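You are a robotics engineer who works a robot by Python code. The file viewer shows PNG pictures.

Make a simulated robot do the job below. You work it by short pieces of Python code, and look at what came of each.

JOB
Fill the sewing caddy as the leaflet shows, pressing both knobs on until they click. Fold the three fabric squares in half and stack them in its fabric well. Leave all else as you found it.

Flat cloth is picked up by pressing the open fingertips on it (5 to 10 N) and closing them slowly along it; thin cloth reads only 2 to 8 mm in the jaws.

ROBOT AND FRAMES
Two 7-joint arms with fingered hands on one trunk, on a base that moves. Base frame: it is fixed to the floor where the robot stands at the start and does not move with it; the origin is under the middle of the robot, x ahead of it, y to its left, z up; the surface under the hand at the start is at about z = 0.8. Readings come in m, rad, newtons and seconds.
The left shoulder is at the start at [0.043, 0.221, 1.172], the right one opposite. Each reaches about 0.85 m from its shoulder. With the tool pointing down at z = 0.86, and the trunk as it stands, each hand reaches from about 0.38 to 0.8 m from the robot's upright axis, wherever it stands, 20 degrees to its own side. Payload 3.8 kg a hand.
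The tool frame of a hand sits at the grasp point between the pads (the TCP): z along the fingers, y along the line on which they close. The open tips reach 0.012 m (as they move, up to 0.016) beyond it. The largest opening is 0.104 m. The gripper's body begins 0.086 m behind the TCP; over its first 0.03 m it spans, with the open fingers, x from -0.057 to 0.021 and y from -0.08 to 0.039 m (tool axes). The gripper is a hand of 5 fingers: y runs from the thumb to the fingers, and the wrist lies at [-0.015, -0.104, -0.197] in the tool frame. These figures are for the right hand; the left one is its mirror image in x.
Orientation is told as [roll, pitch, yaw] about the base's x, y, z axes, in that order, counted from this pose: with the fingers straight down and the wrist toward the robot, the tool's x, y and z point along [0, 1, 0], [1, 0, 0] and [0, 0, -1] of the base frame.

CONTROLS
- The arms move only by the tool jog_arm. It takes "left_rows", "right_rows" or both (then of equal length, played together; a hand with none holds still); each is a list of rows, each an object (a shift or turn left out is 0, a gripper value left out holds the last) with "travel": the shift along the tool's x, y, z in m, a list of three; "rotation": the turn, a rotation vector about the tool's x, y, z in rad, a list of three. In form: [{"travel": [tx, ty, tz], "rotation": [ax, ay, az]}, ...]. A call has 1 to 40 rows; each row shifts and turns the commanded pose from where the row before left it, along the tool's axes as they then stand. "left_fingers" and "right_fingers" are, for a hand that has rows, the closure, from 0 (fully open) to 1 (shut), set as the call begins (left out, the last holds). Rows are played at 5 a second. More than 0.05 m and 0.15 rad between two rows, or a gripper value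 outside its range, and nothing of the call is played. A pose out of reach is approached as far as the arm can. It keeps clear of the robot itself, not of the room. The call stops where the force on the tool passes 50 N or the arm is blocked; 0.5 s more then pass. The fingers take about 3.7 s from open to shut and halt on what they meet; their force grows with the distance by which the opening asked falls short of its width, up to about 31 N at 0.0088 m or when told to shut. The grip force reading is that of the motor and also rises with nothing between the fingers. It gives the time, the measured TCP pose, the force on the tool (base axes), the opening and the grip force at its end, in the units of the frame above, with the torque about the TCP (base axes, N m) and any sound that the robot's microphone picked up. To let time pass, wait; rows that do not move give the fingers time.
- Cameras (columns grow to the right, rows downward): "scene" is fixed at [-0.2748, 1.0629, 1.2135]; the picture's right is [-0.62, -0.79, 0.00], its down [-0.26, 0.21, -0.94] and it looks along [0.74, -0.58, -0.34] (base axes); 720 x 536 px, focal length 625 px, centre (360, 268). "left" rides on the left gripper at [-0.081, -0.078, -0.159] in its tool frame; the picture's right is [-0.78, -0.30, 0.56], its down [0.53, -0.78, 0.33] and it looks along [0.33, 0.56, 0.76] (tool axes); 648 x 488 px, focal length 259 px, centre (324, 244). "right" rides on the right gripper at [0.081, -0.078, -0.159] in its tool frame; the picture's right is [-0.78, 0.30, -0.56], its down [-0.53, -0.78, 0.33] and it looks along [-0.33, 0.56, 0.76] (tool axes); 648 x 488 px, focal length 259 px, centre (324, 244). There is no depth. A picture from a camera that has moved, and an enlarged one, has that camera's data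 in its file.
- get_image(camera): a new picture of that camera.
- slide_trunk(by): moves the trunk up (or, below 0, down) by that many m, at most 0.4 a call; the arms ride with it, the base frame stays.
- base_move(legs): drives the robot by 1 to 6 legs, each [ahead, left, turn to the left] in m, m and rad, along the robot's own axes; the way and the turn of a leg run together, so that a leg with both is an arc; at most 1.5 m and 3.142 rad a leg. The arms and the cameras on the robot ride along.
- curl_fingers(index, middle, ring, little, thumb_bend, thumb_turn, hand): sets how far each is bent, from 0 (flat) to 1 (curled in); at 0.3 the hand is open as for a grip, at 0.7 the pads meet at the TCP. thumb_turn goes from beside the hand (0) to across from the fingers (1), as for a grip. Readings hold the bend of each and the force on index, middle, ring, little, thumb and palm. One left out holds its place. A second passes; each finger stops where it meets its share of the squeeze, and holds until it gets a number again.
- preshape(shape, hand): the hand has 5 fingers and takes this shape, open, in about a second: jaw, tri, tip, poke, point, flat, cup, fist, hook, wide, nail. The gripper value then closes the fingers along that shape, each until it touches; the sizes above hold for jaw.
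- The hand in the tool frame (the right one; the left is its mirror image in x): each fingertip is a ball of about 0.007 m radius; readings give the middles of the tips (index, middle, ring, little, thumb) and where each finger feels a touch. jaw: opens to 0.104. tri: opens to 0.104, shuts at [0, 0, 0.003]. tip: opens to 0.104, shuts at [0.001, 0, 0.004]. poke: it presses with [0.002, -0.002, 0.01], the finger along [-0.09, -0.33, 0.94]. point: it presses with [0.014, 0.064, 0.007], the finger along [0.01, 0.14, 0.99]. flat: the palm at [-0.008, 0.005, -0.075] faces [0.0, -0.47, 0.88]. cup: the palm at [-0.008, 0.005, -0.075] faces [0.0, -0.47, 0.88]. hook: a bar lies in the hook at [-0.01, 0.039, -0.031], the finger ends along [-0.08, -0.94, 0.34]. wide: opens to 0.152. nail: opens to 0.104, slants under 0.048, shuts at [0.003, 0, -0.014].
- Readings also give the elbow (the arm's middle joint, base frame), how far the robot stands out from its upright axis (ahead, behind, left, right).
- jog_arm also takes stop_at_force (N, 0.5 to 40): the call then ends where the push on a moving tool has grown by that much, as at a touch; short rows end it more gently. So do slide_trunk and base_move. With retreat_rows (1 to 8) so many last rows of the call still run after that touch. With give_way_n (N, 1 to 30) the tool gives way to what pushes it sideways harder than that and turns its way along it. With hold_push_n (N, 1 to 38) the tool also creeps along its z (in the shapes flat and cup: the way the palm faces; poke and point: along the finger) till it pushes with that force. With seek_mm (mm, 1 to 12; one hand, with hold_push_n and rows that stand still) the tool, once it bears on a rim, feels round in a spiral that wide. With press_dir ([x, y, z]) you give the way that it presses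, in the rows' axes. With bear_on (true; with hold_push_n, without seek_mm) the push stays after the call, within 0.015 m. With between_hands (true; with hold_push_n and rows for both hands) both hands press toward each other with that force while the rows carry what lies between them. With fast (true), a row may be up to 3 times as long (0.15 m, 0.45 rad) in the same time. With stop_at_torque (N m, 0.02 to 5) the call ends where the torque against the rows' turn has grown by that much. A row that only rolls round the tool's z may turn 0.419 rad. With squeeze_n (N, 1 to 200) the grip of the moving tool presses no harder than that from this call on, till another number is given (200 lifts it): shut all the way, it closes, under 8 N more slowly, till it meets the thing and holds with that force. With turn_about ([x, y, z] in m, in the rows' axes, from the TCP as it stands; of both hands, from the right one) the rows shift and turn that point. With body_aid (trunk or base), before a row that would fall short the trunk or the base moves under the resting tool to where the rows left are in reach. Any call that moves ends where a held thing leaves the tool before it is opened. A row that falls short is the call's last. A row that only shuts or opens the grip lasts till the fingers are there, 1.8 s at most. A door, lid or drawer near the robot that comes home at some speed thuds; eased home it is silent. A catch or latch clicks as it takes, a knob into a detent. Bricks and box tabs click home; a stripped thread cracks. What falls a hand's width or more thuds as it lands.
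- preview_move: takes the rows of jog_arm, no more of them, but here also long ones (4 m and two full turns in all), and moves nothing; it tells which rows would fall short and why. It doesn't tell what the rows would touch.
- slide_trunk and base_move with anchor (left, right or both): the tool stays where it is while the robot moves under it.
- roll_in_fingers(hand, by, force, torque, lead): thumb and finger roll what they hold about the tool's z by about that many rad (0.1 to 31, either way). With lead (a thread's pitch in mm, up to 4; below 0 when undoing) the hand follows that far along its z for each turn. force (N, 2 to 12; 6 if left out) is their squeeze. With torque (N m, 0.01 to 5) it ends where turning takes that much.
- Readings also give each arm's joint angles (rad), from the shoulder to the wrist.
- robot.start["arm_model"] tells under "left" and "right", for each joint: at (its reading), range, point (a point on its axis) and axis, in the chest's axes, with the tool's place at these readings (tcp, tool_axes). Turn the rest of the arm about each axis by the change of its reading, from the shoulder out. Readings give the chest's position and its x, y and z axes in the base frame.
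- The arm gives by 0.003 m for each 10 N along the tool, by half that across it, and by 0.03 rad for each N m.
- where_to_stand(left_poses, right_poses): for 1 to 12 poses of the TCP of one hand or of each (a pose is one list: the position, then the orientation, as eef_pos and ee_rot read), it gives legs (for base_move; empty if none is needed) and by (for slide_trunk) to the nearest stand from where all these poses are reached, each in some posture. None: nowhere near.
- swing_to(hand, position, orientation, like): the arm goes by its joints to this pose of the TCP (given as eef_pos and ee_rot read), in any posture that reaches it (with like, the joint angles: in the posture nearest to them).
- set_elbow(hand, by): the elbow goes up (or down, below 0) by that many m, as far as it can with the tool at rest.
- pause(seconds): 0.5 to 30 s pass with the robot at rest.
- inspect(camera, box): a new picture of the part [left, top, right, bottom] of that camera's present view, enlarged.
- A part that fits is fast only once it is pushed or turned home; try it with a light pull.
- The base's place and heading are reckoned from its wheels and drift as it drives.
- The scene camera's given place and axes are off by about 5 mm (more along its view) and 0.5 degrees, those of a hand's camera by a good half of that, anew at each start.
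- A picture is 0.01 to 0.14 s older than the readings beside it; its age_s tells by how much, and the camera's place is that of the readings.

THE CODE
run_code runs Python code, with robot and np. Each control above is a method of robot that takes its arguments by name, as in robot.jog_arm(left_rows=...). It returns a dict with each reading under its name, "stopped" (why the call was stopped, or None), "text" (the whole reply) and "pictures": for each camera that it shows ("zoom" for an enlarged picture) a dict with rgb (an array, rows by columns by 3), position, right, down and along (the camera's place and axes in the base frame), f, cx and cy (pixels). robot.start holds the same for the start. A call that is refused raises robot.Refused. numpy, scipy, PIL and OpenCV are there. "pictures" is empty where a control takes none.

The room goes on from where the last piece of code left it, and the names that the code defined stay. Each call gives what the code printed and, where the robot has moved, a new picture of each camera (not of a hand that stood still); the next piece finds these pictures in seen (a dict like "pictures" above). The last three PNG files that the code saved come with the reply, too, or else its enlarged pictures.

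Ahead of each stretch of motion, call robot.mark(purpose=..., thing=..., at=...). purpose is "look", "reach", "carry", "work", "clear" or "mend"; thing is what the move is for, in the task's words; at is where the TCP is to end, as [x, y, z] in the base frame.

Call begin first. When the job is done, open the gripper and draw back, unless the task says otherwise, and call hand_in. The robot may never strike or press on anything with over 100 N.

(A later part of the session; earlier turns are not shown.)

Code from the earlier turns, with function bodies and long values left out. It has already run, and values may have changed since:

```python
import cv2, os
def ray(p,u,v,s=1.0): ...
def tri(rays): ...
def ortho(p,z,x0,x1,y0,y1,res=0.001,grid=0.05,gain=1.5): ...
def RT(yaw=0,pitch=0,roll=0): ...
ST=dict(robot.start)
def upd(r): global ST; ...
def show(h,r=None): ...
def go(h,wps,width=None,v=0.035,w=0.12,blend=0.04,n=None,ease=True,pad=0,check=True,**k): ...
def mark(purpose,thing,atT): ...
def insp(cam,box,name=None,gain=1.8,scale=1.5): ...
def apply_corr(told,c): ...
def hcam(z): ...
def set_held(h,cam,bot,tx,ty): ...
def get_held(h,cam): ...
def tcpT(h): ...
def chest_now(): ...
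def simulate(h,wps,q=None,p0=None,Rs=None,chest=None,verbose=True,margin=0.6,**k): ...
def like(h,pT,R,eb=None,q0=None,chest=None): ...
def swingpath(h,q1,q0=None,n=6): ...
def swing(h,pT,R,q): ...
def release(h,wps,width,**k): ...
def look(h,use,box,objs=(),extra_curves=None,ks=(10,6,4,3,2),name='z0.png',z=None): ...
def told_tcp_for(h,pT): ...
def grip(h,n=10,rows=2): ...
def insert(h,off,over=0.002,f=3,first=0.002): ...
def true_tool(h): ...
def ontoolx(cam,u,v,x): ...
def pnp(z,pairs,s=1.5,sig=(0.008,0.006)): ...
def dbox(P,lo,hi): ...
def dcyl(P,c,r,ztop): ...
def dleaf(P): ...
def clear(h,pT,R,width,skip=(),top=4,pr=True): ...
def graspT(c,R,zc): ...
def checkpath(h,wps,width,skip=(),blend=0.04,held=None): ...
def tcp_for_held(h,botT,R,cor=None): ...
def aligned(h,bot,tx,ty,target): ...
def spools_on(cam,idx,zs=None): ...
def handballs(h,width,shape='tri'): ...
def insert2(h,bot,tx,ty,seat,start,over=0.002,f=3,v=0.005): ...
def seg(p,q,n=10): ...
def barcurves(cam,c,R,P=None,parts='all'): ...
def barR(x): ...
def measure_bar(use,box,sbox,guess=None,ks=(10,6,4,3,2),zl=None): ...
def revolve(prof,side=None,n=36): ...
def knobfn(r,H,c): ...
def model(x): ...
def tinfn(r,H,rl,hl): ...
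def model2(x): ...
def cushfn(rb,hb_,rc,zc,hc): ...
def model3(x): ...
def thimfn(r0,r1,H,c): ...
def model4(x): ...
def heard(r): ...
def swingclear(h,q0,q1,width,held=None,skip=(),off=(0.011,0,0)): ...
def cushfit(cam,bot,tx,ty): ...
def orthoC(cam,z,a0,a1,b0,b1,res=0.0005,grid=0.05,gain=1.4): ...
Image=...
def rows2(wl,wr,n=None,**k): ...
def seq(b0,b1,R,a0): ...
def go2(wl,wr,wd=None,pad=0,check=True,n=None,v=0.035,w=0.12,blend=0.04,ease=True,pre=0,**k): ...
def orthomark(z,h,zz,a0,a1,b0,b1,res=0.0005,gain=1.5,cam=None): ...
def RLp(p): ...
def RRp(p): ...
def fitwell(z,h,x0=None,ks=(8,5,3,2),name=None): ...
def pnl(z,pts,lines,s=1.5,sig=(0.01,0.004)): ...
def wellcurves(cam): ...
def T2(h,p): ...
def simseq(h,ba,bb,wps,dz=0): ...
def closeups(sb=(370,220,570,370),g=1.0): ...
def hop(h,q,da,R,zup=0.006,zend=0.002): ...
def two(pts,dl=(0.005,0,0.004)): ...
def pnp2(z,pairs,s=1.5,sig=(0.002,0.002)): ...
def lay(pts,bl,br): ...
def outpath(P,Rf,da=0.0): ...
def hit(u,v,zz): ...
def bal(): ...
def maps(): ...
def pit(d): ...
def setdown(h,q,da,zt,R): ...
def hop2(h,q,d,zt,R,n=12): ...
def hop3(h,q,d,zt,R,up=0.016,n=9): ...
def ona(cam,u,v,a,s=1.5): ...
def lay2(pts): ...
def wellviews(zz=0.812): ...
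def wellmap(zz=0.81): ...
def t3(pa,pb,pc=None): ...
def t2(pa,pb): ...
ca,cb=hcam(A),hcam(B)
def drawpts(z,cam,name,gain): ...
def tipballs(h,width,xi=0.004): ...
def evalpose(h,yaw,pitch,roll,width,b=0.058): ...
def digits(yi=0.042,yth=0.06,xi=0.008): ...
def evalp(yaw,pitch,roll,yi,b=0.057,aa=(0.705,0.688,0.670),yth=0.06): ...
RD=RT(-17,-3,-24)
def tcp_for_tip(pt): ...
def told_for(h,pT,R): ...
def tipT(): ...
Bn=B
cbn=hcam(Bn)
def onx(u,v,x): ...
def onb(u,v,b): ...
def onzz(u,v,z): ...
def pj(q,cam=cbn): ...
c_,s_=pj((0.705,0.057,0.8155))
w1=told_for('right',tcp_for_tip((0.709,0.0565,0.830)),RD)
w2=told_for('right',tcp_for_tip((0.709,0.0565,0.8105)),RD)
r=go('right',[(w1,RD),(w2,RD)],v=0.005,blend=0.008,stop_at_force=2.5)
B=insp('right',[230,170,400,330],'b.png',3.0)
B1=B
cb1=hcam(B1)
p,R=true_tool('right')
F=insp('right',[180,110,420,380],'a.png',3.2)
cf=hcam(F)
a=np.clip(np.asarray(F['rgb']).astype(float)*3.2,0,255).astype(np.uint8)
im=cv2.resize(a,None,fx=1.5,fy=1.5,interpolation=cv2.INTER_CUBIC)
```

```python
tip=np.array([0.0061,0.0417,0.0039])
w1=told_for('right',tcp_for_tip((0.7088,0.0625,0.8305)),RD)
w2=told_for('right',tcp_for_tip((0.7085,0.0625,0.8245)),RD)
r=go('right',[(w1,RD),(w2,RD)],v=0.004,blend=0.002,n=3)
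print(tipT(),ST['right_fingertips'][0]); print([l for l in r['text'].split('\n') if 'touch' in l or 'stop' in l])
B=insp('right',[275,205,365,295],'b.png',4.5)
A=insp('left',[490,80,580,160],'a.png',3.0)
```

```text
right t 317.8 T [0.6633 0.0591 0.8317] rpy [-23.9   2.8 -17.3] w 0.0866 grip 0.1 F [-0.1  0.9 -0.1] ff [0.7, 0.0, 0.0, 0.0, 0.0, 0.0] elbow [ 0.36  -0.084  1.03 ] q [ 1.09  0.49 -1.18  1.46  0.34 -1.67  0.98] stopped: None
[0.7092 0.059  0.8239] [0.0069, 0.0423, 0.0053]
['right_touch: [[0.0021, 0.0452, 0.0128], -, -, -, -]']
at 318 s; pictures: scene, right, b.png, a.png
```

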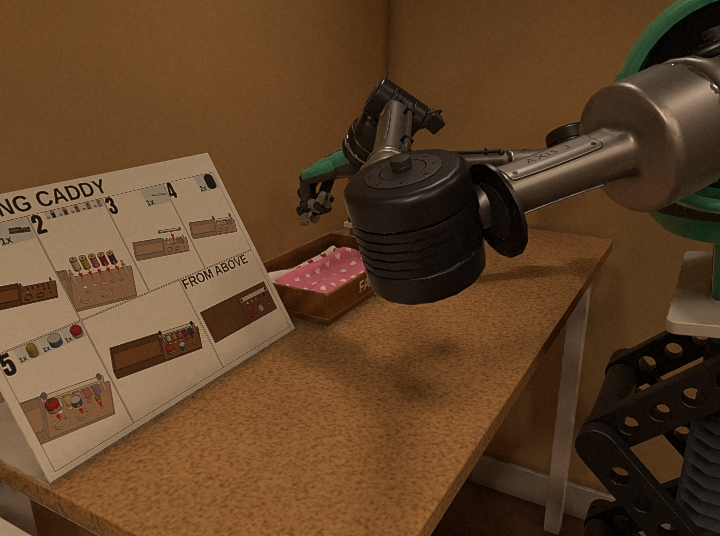

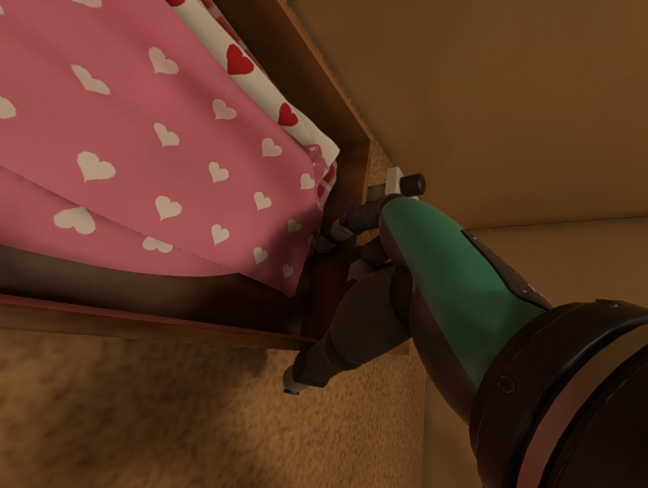

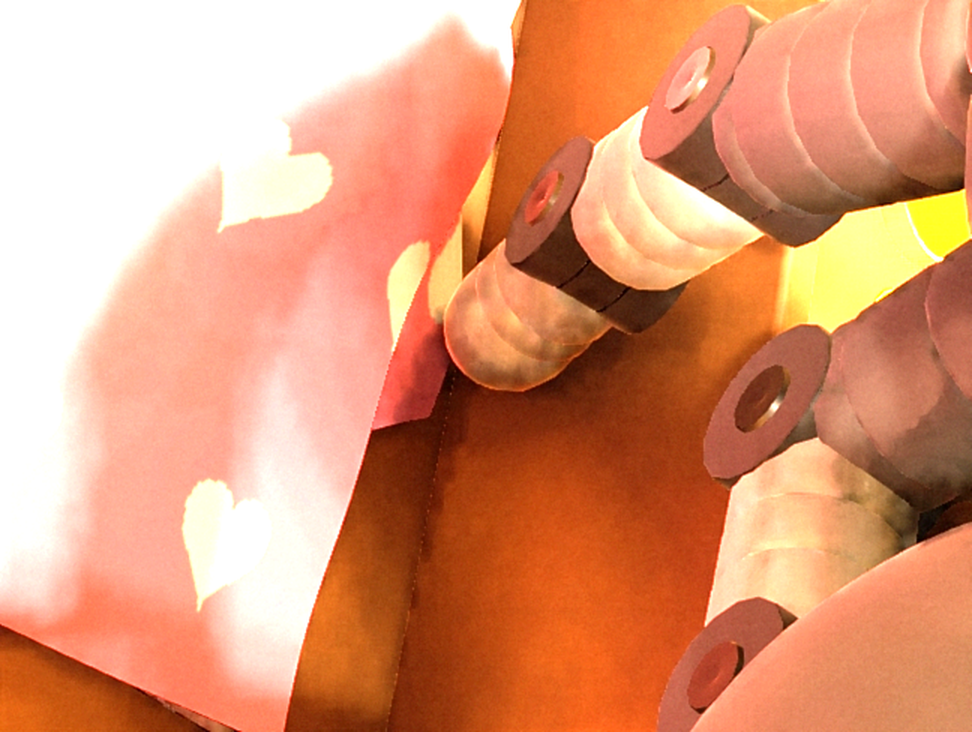

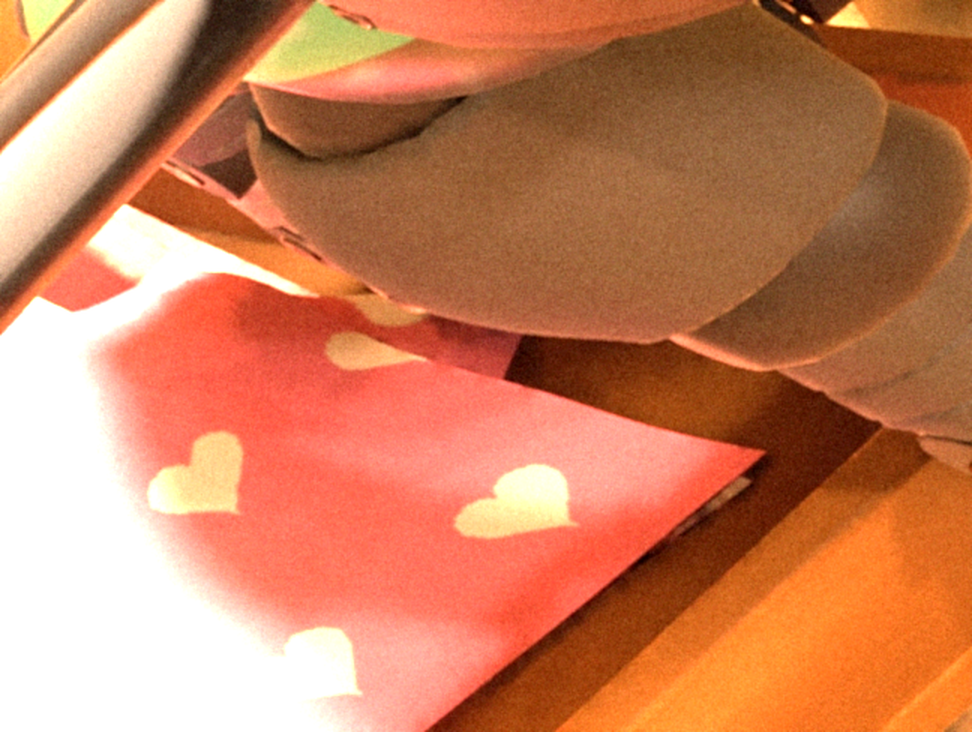

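```python
tip=np.array(ST['right_fingertips'][0]); 
c0=tcpT('right')
r=go('right',[(tuple(c0+[-0.001,0.0025,-0.002]),RD),(tuple(c0+[-0.001,0.0025,-0.013]),RD)],v=0.002,blend=0.001,ease=False,stop_at_force=2.0)
print(tipT(),ST['right_fingertips'][0]); print([l for l in r['text'].split('\n') if 'touch' in l or 'stop' in l])
B=insp('right',[265,195,375,305],'b.png',3.6)
```

```text
right t 319.4 T [0.662  0.0613 0.8269] rpy [-24.2   3.2 -17.3] w 0.0855 grip 1.2 F [-2.3 -0.8  1.3] ff [0.0, 0.0, 0.1, 0.0, 2.2, 0.0] elbow [ 0.36  -0.081  1.029] q [ 1.09  0.48 -1.18  1.45  0.34 -1.66  0.98] stopped: stopped in row 5 (right hand): the force on the tool changed by as much as was asked; the commanded pose now lies on the row's line, as far along as the tool got
[0.7097 0.0608 0.8216] [0.0059, 0.0441, 0.0025]
['right_touch: [-, -, -, -, [0.0022, -0.0451, -0.0225]]', "stopped in row 5 (right hand): the force on the tool changed by as much as was asked; the commanded pose now lies on the row's line, as far along as the tool got"]
at 319 s; pictures: scene, right, b.png
```

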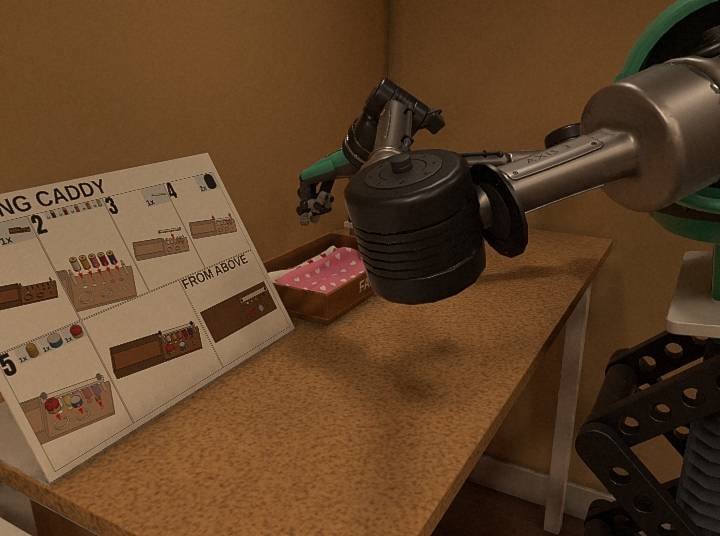

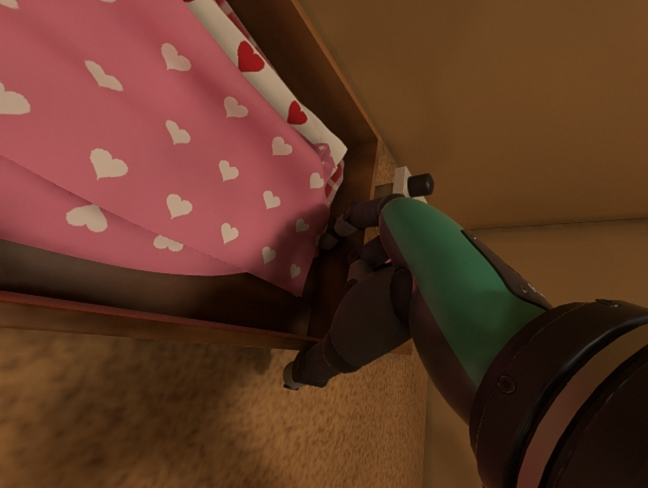

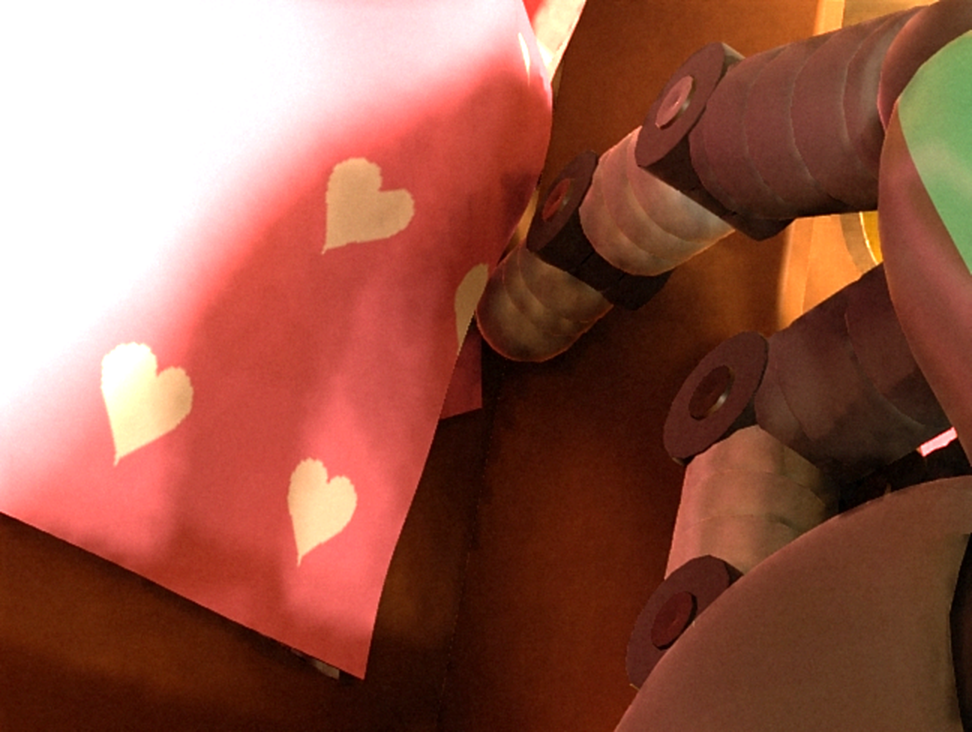

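```python
r=upd(robot.curl_fingers(hand='right',thumb_bend=0.15)); show('right'); print(ST['right_fingertips'])
c0=tcpT('right')
r=go('right',[(tuple(c0+[-0.001,0.0,-0.009]),None)],v=0.0015,ease=False,stop_at_force=2.0)
print(tipT(),ST['right_fingertips'][0]); print([l for l in r['text'].split('\n') if 'touch' in l or 'stop' in l])
B=insp('right',[265,195,375,305],'b.png',3.6)
```

```text
right t 320.3 T [0.6627 0.0622 0.8269] rpy [-24.2   3.2 -17.2] w 0.0946 grip 0.1 F [-0.4 -0.2  0.3] ff [0.0, 0.0, 0.1, 0.1, 0.0, 0.0] elbow [ 0.362 -0.08   1.029] q [ 1.09  0.48 -1.18  1.45  0.34 -1.66  0.97] stopped: None
[[0.0064, 0.0429, 0.0043], [-0.0087, -0.0102, -0.0524], [-0.0235, -0.0135, -0.0567], [-0.035, -0.0119, -0.0633], [-0.0071, -0.0656, -0.0011]]
right t 321.5 T [0.6627 0.0621 0.826 ] rpy [-24.2   3.1 -17.2] w 0.0988 grip 1.5 F [-0.3  0.2  1.4] ff [1.8, 0.0, 0.0, 0.0, 0.1, 0.1] elbow [ 0.361 -0.08   1.028] q [ 1.09  0.48 -1.18  1.45  0.34 -1.66  0.98] stopped: stopped in row 3 (right hand): the force on the tool changed by as much as was asked; the commanded pose now lies on the row's line, as far along as the tool got
[0.7093 0.0634 0.8191] [0.0078, 0.0426, 0.0036]
['right_touch: [[0.0109, 0.0448, 0.0114], -, -, -, -]', "stopped in row 3 (right hand): the force on the tool changed by as much as was asked; the commanded pose now lies on the row's line, as far along as the tool got"]
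at 321 s; pictures: scene, right, b.png
```

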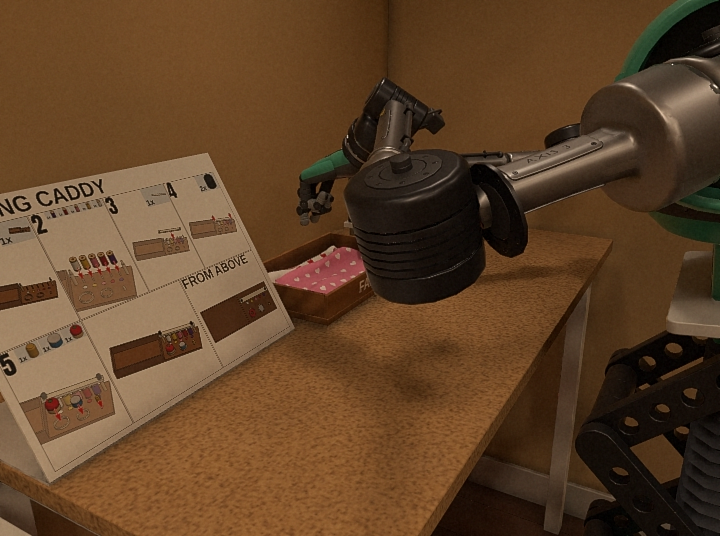

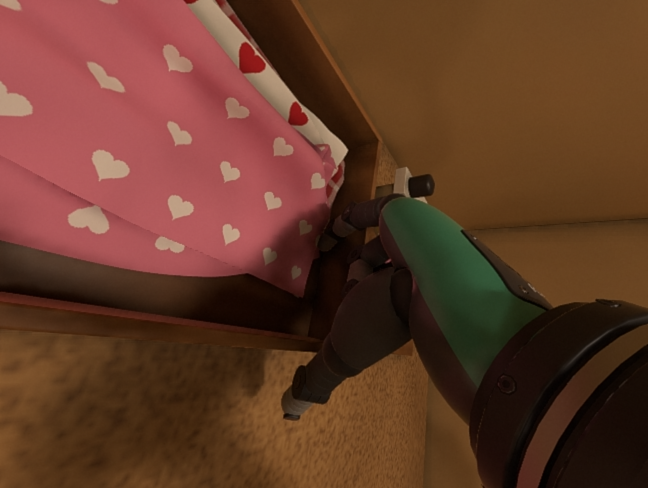

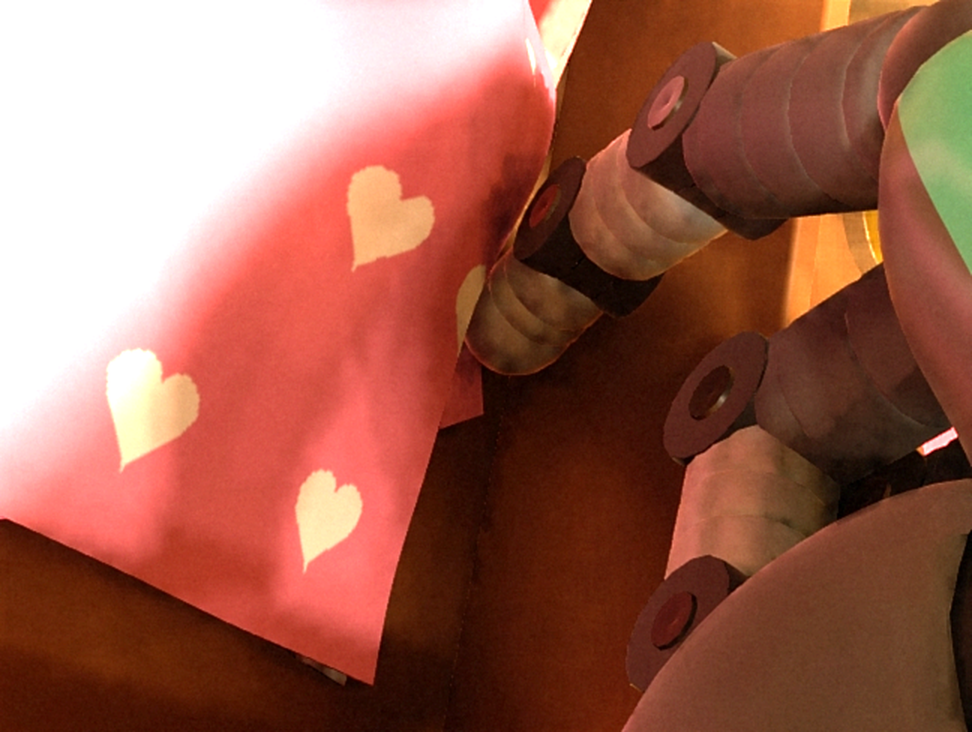

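```python
Fa=insp('right',[150,0,420,330]); ma=hcam(Fa)
c0=tcpT('right')
mark('mend','lower right corner of the pink fabric square',tuple(c0+[-0.04,0,0]))
r=go('right',[(tuple(c0+[-0.014,0.0,-0.0003]),None)],v=0.003,ease=False)
print(tipT(),ST['right_fingertips'][0]); print([l for l in r['text'].split('\n') if 'touch' in l or 'stop' in l])
Fb=insp('right',[150,0,420,330]); mb=hcam(Fb)
I1=ortho(ma,0.817,0.63,0.82,0.03,0.19,res=0.0003,grid=0.02,gain=2.8); I2=ortho(mb,0.817,0.63,0.82,0.03,0.19,res=0.0003,grid=0.02,gain=2.8)
Image.fromarray(np.concatenate([I1,I2],1)).save('o.png')
B=insp('right',[265,185,385,305],'b.png',3.4)
```

```text
right t 323.0 T [0.6491 0.0622 0.8269] rpy [-24.1   3.1 -17.2] w 0.0961 grip 0.3 F [-0.   1.   1.5] ff [1.4, 0.0, 0.0, 0.0, 0.0, 0.0] elbow [ 0.355 -0.088  1.025] q [ 1.07  0.5  -1.18  1.52  0.33 -1.69  1.  ] stopped: None
[0.6921 0.0623 0.8194] [0.0061, 0.0396, 0.0052]
['right_touch: [[0.0095, 0.0433, 0.012], -, -, -, -]']
at 324 s; pictures: scene, right, o.png, b.png
```

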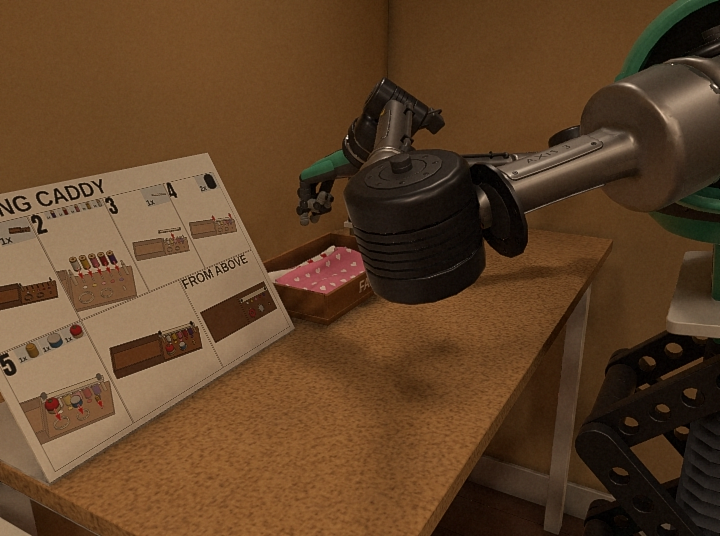

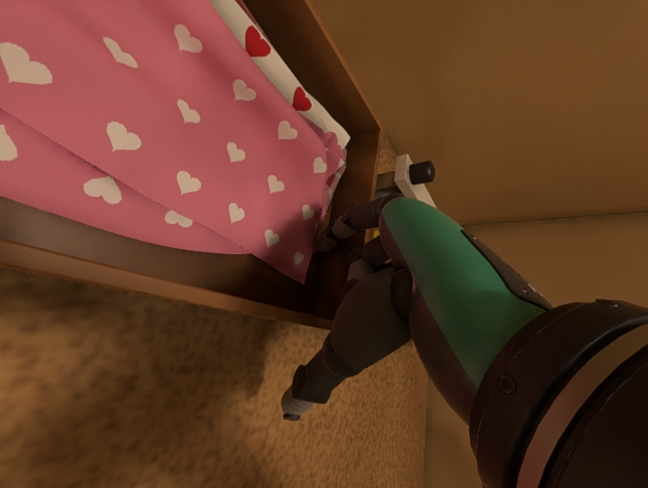

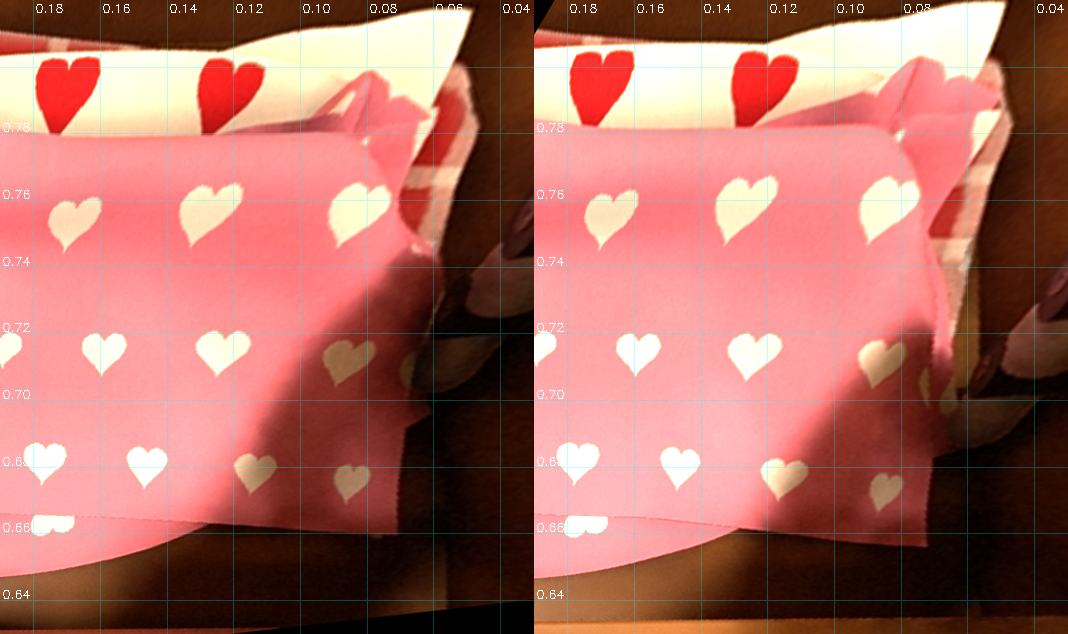

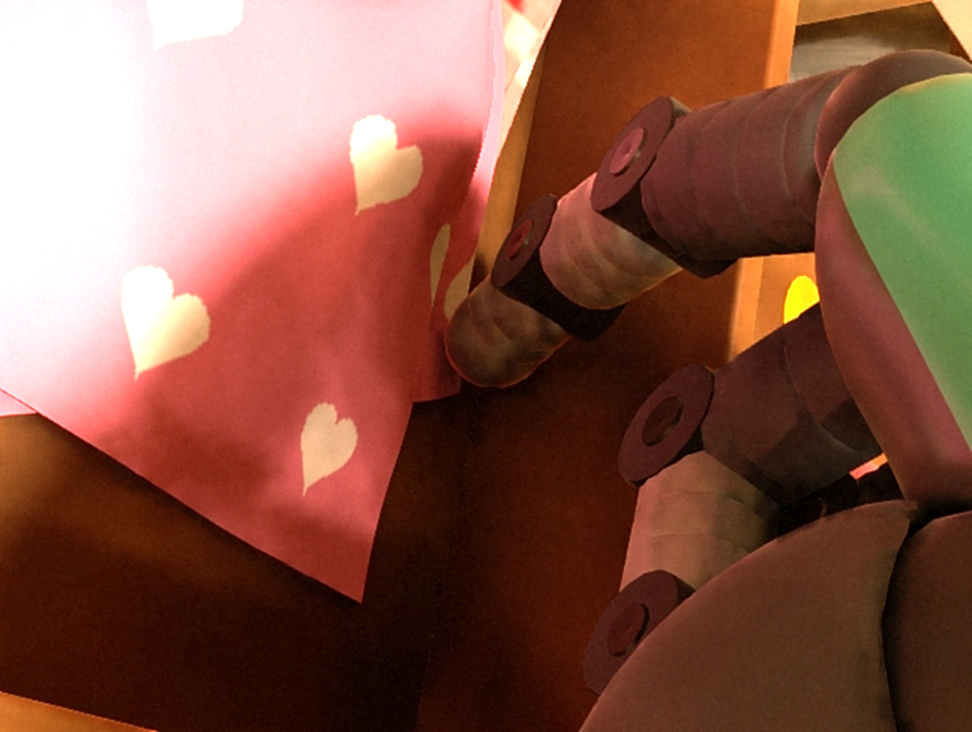

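```python
c0=tcpT('right')
r=go('right',[(tuple(c0+[-0.024,0.0005,-0.0003]),None)],v=0.0035,ease=False,stop_at_force=3.5)
print(tipT(),ST['right_fingertips'][0]); print([l for l in r['text'].split('\n') if 'touch' in l or 'stop' in l])
Fc=insp('right',[150,0,420,330]); mc=hcam(Fc)
I2=ortho(mc,0.817,0.63,0.82,0.03,0.19,res=0.0003,grid=0.02,gain=2.8)
Image.fromarray(np.concatenate([I1,I2],1)).save('o.png')
B=insp('right',[255,165,395,305],'b.png',3.4)
A=insp('left',[430,70,590,190],'a.png',2.2)
```

```text
right t 325.9 T [0.6243 0.0626 0.8265] rpy [-24.1   3.  -17.1] w 0.0996 grip 1.0 F [-0.3  0.6  2.4] ff [2.4, 0.1, 0.1, 0.0, 0.0, 0.0] elbow [ 0.345 -0.101  1.02 ] q [ 1.03  0.55 -1.18  1.63  0.32 -1.74  1.03] stopped: None
[0.6707 0.0623 0.8201] [0.0062, 0.0429, 0.0038]
['right_touch: [[0.0103, 0.0461, 0.0115], -, -, -, -]']
at 326 s; pictures: scene, right, o.png, b.png, a.png
```

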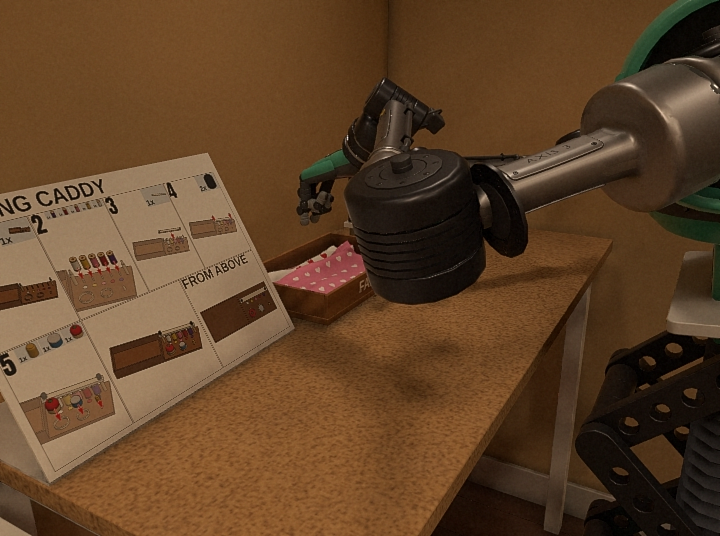

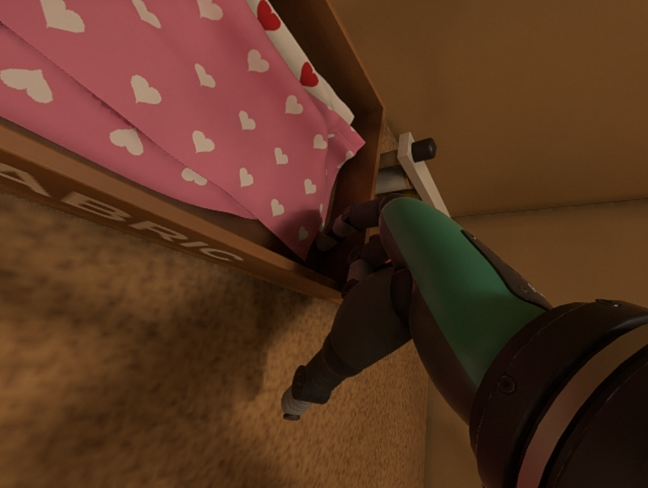

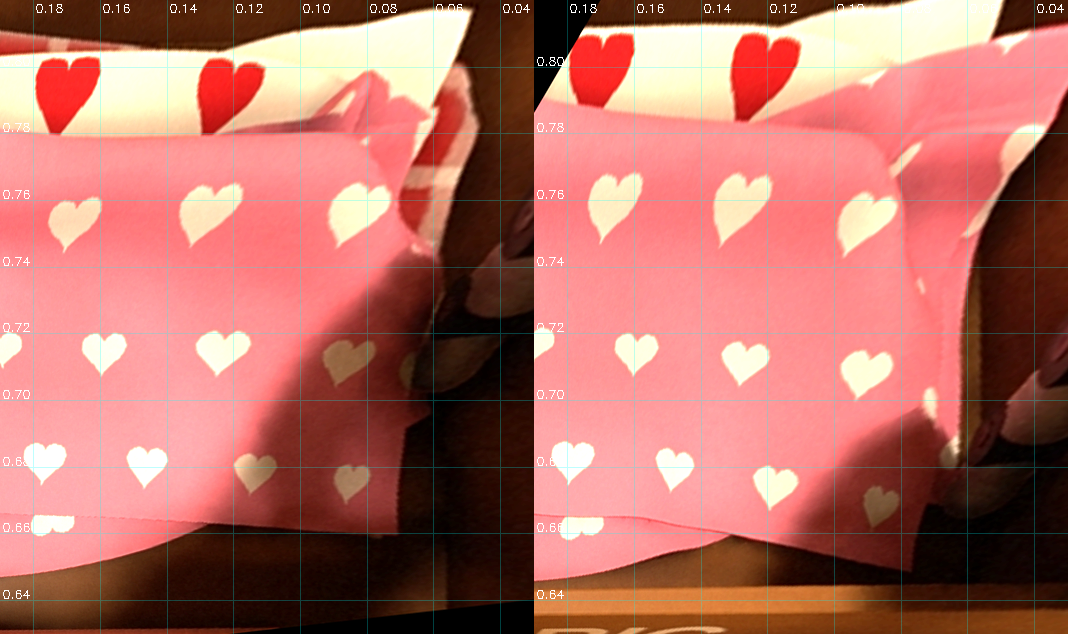

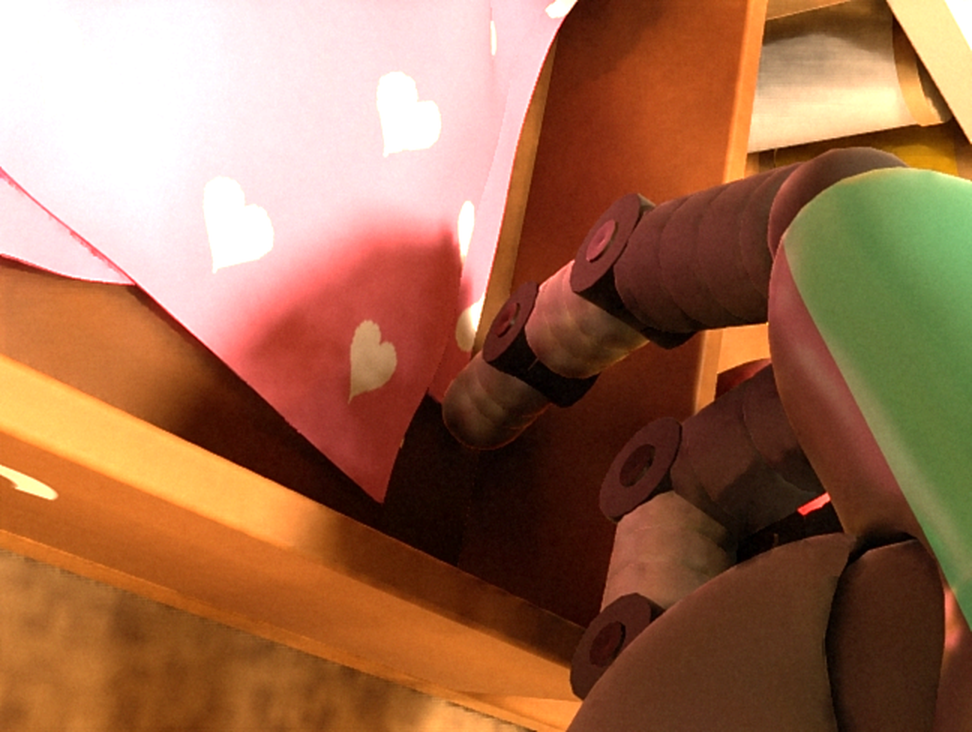

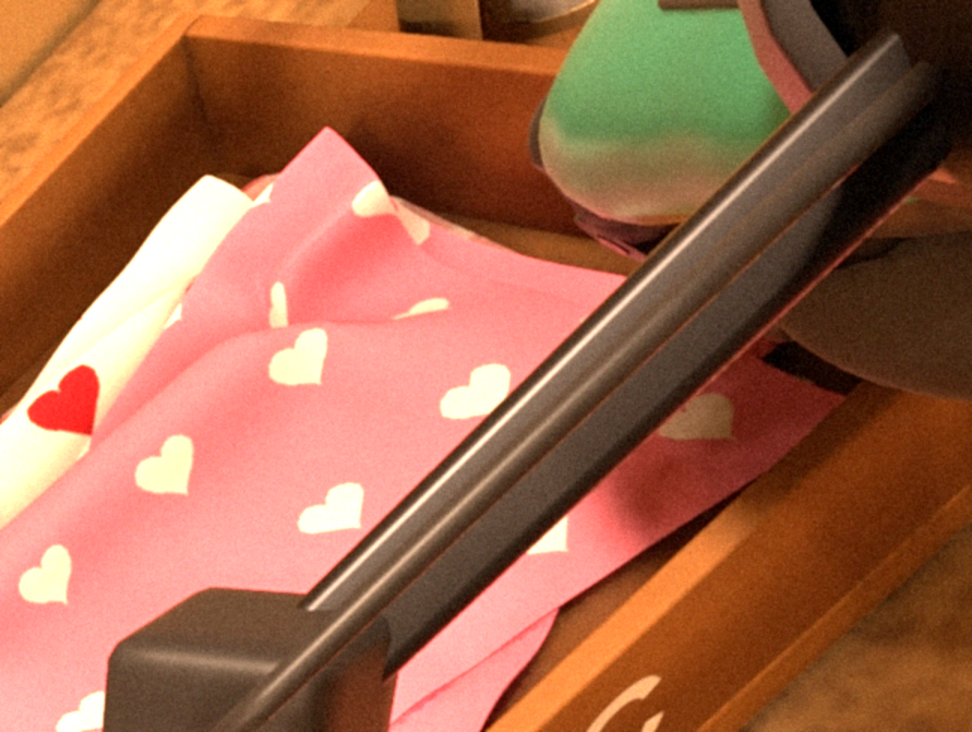

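```python
c0=tcpT('right')
wr=[(tuple(c0+[0.001,0.0015,0.02]),None),(tuple(c0+[0.002,0.008,0.055]),None),((0.63,0.085,0.925),RT(-6,3,-12))]
mark('clear','pink fabric square',wr[-1][0])
r=go('right',wr,v=0.018,w=0.08,blend=0.015)
wellmap(0.822)
A=insp('left',[330,60,600,320],'a.png',1.6)
C=insp('scene',[260,220,400,330],'c.png',1.6)
```

```text
right t 328.1 T [0.6307 0.0851 0.9245] rpy [-12.1  -2.8  -6. ] w 0.0988 grip 0.2 F [ 0.   0.1 -0.5] ff [0.0, 0.1, 0.0, 0.1, 0.0, 0.0] elbow [ 0.334 -0.139  1.045] q [ 1.06  0.7  -1.02  1.92  0.45 -1.65  0.96] stopped: None
at 328 s; pictures: scene, right, o.png, a.png, c.png
```

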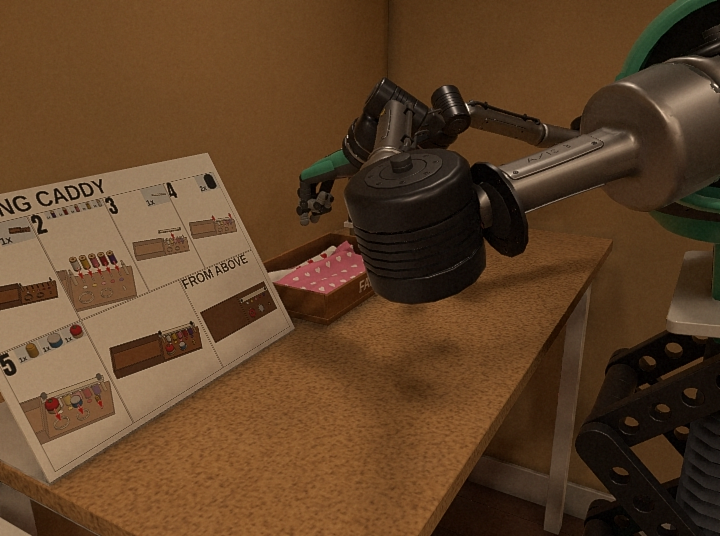

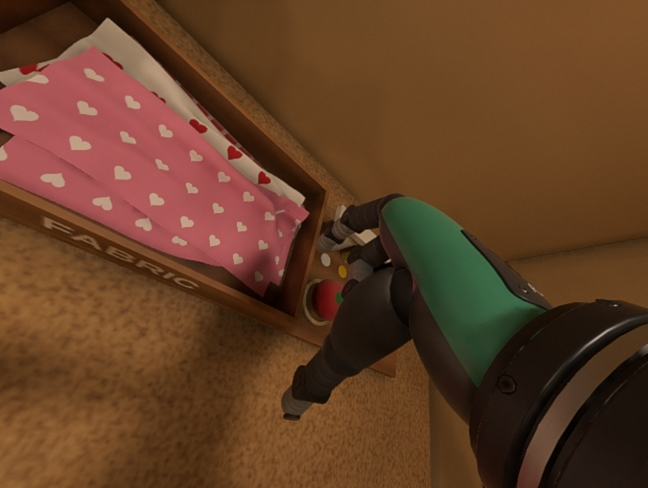

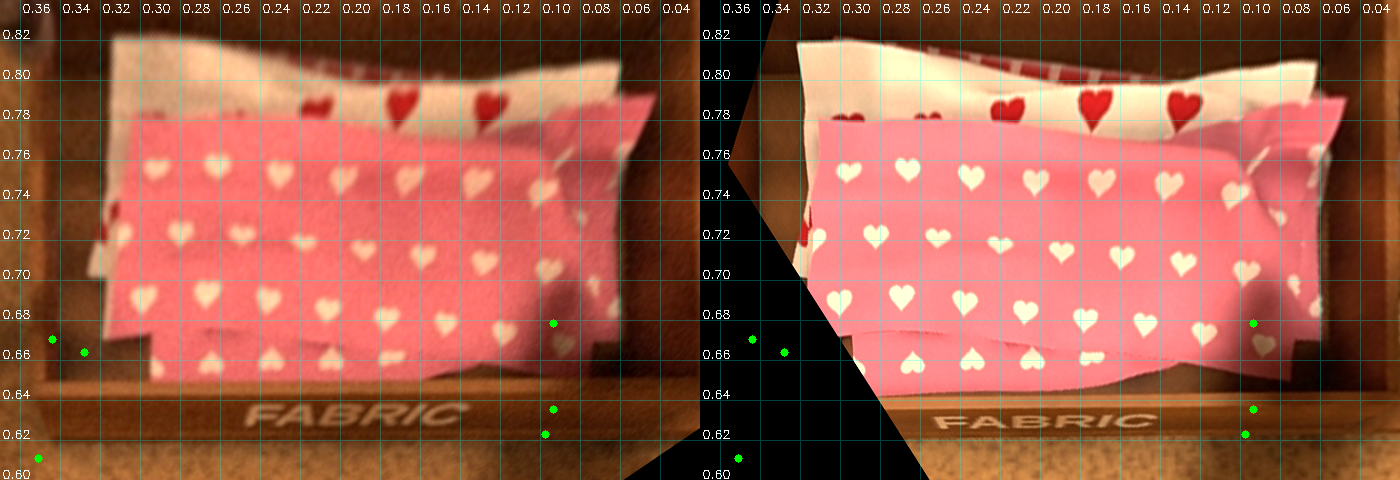

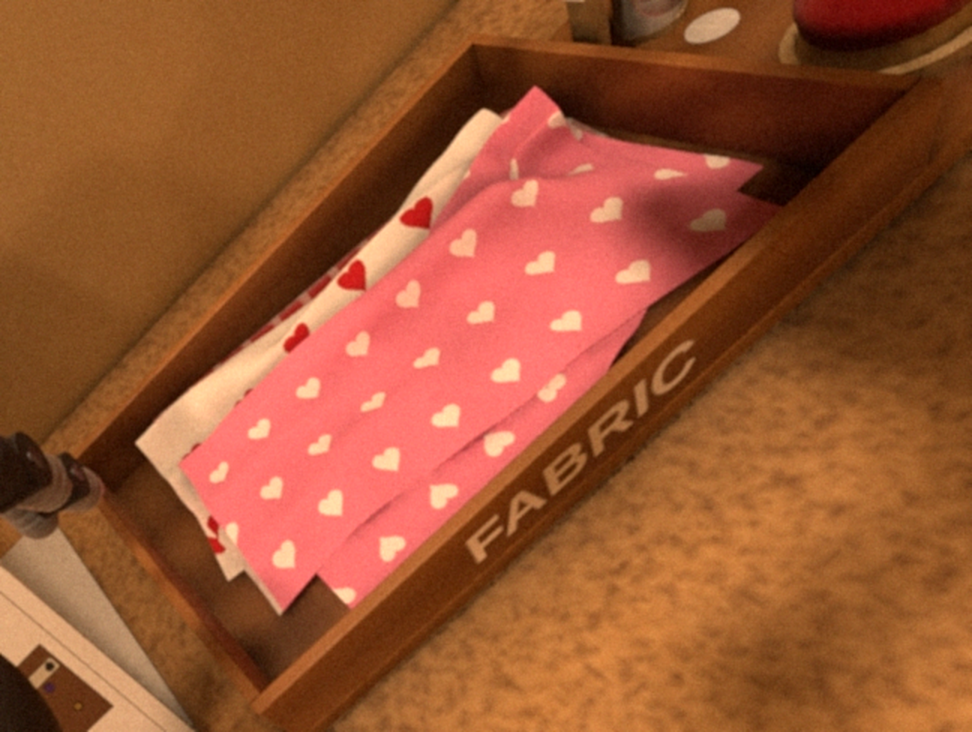

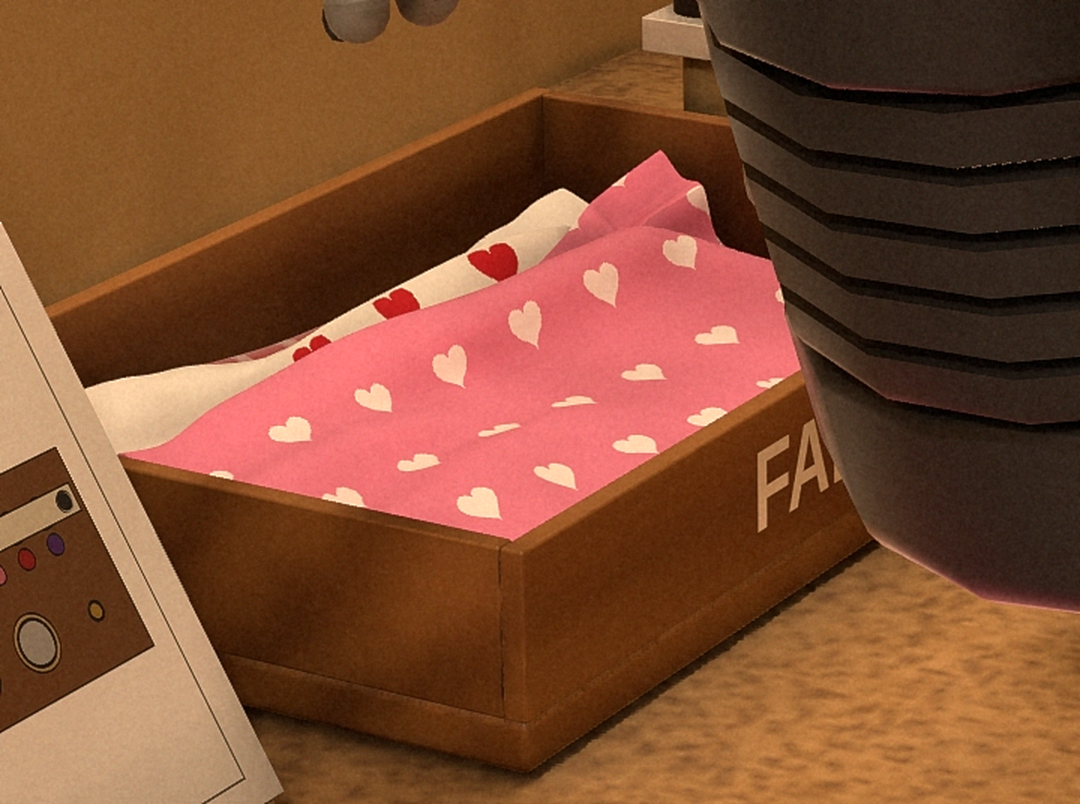

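```python
wr=[((0.56,0.0,0.975),RT(0,8))]
checkpath('right',wr,0.104); simulate('right',wr)
mark('clear','sewing caddy',wr[-1][0])
r=go('right',wr,width=0.104,v=0.02,w=0.06,pad=3)
print(ST['right_fingertips'],ST['left_fingertips'])
B=insp('right',[150,130,480,420],'b.png',2.2)
A=insp('left',[330,0,648,330],'a.png',1.6)
C=insp('scene',[0,130,420,500],'c.png',1.6)
```

```text
path clearance [('well right', 0.0784, [0.628, 0.082, 0.926]), ('well front', 0.0842, [0.628, 0.082, 0.926]), ('cush', 0.0896, [0.622, 0.074, 0.931]), ('bar', 0.0935, [0.628, 0.082, 0.926])]
sim q [ 1.03  1.38 -0.94  2.32  0.82 -1.17  1.02] elbow [ 0.203 -0.254  1.138] b range -0.254 -0.145 zmin 1.049 err 0.0001
right t 330.3 T [ 0.5598 -0.0003  0.9749] rpy [-0.1 -8.  -0.1] w 0.0984 grip 0.0 F [ 0.1  0.1 -0.3] ff [0.0, 0.1, 0.0, 0.0, 0.0, 0.0] elbow [ 0.202 -0.251  1.12 ] q [ 0.81  1.34 -0.71  2.32  0.8  -1.21  0.98] stopped: None
[[0.0086, 0.0575, 0.003], [-0.0085, 0.0589, 0.0035], [-0.0244, -0.0064, -0.0556], [-0.0353, -0.0079, -0.0622], [0.0, -0.0597, 0.0025]] [[-0.0086, 0.0572, 0.0022], [0.0086, 0.0594, 0.0035], [0.0251, -0.0067, -0.0554], [0.0366, -0.0084, -0.0622], [0.0004, -0.0592, 0.0019]]
at 330 s; pictures: scene, right, b.png, a.png, c.png
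```

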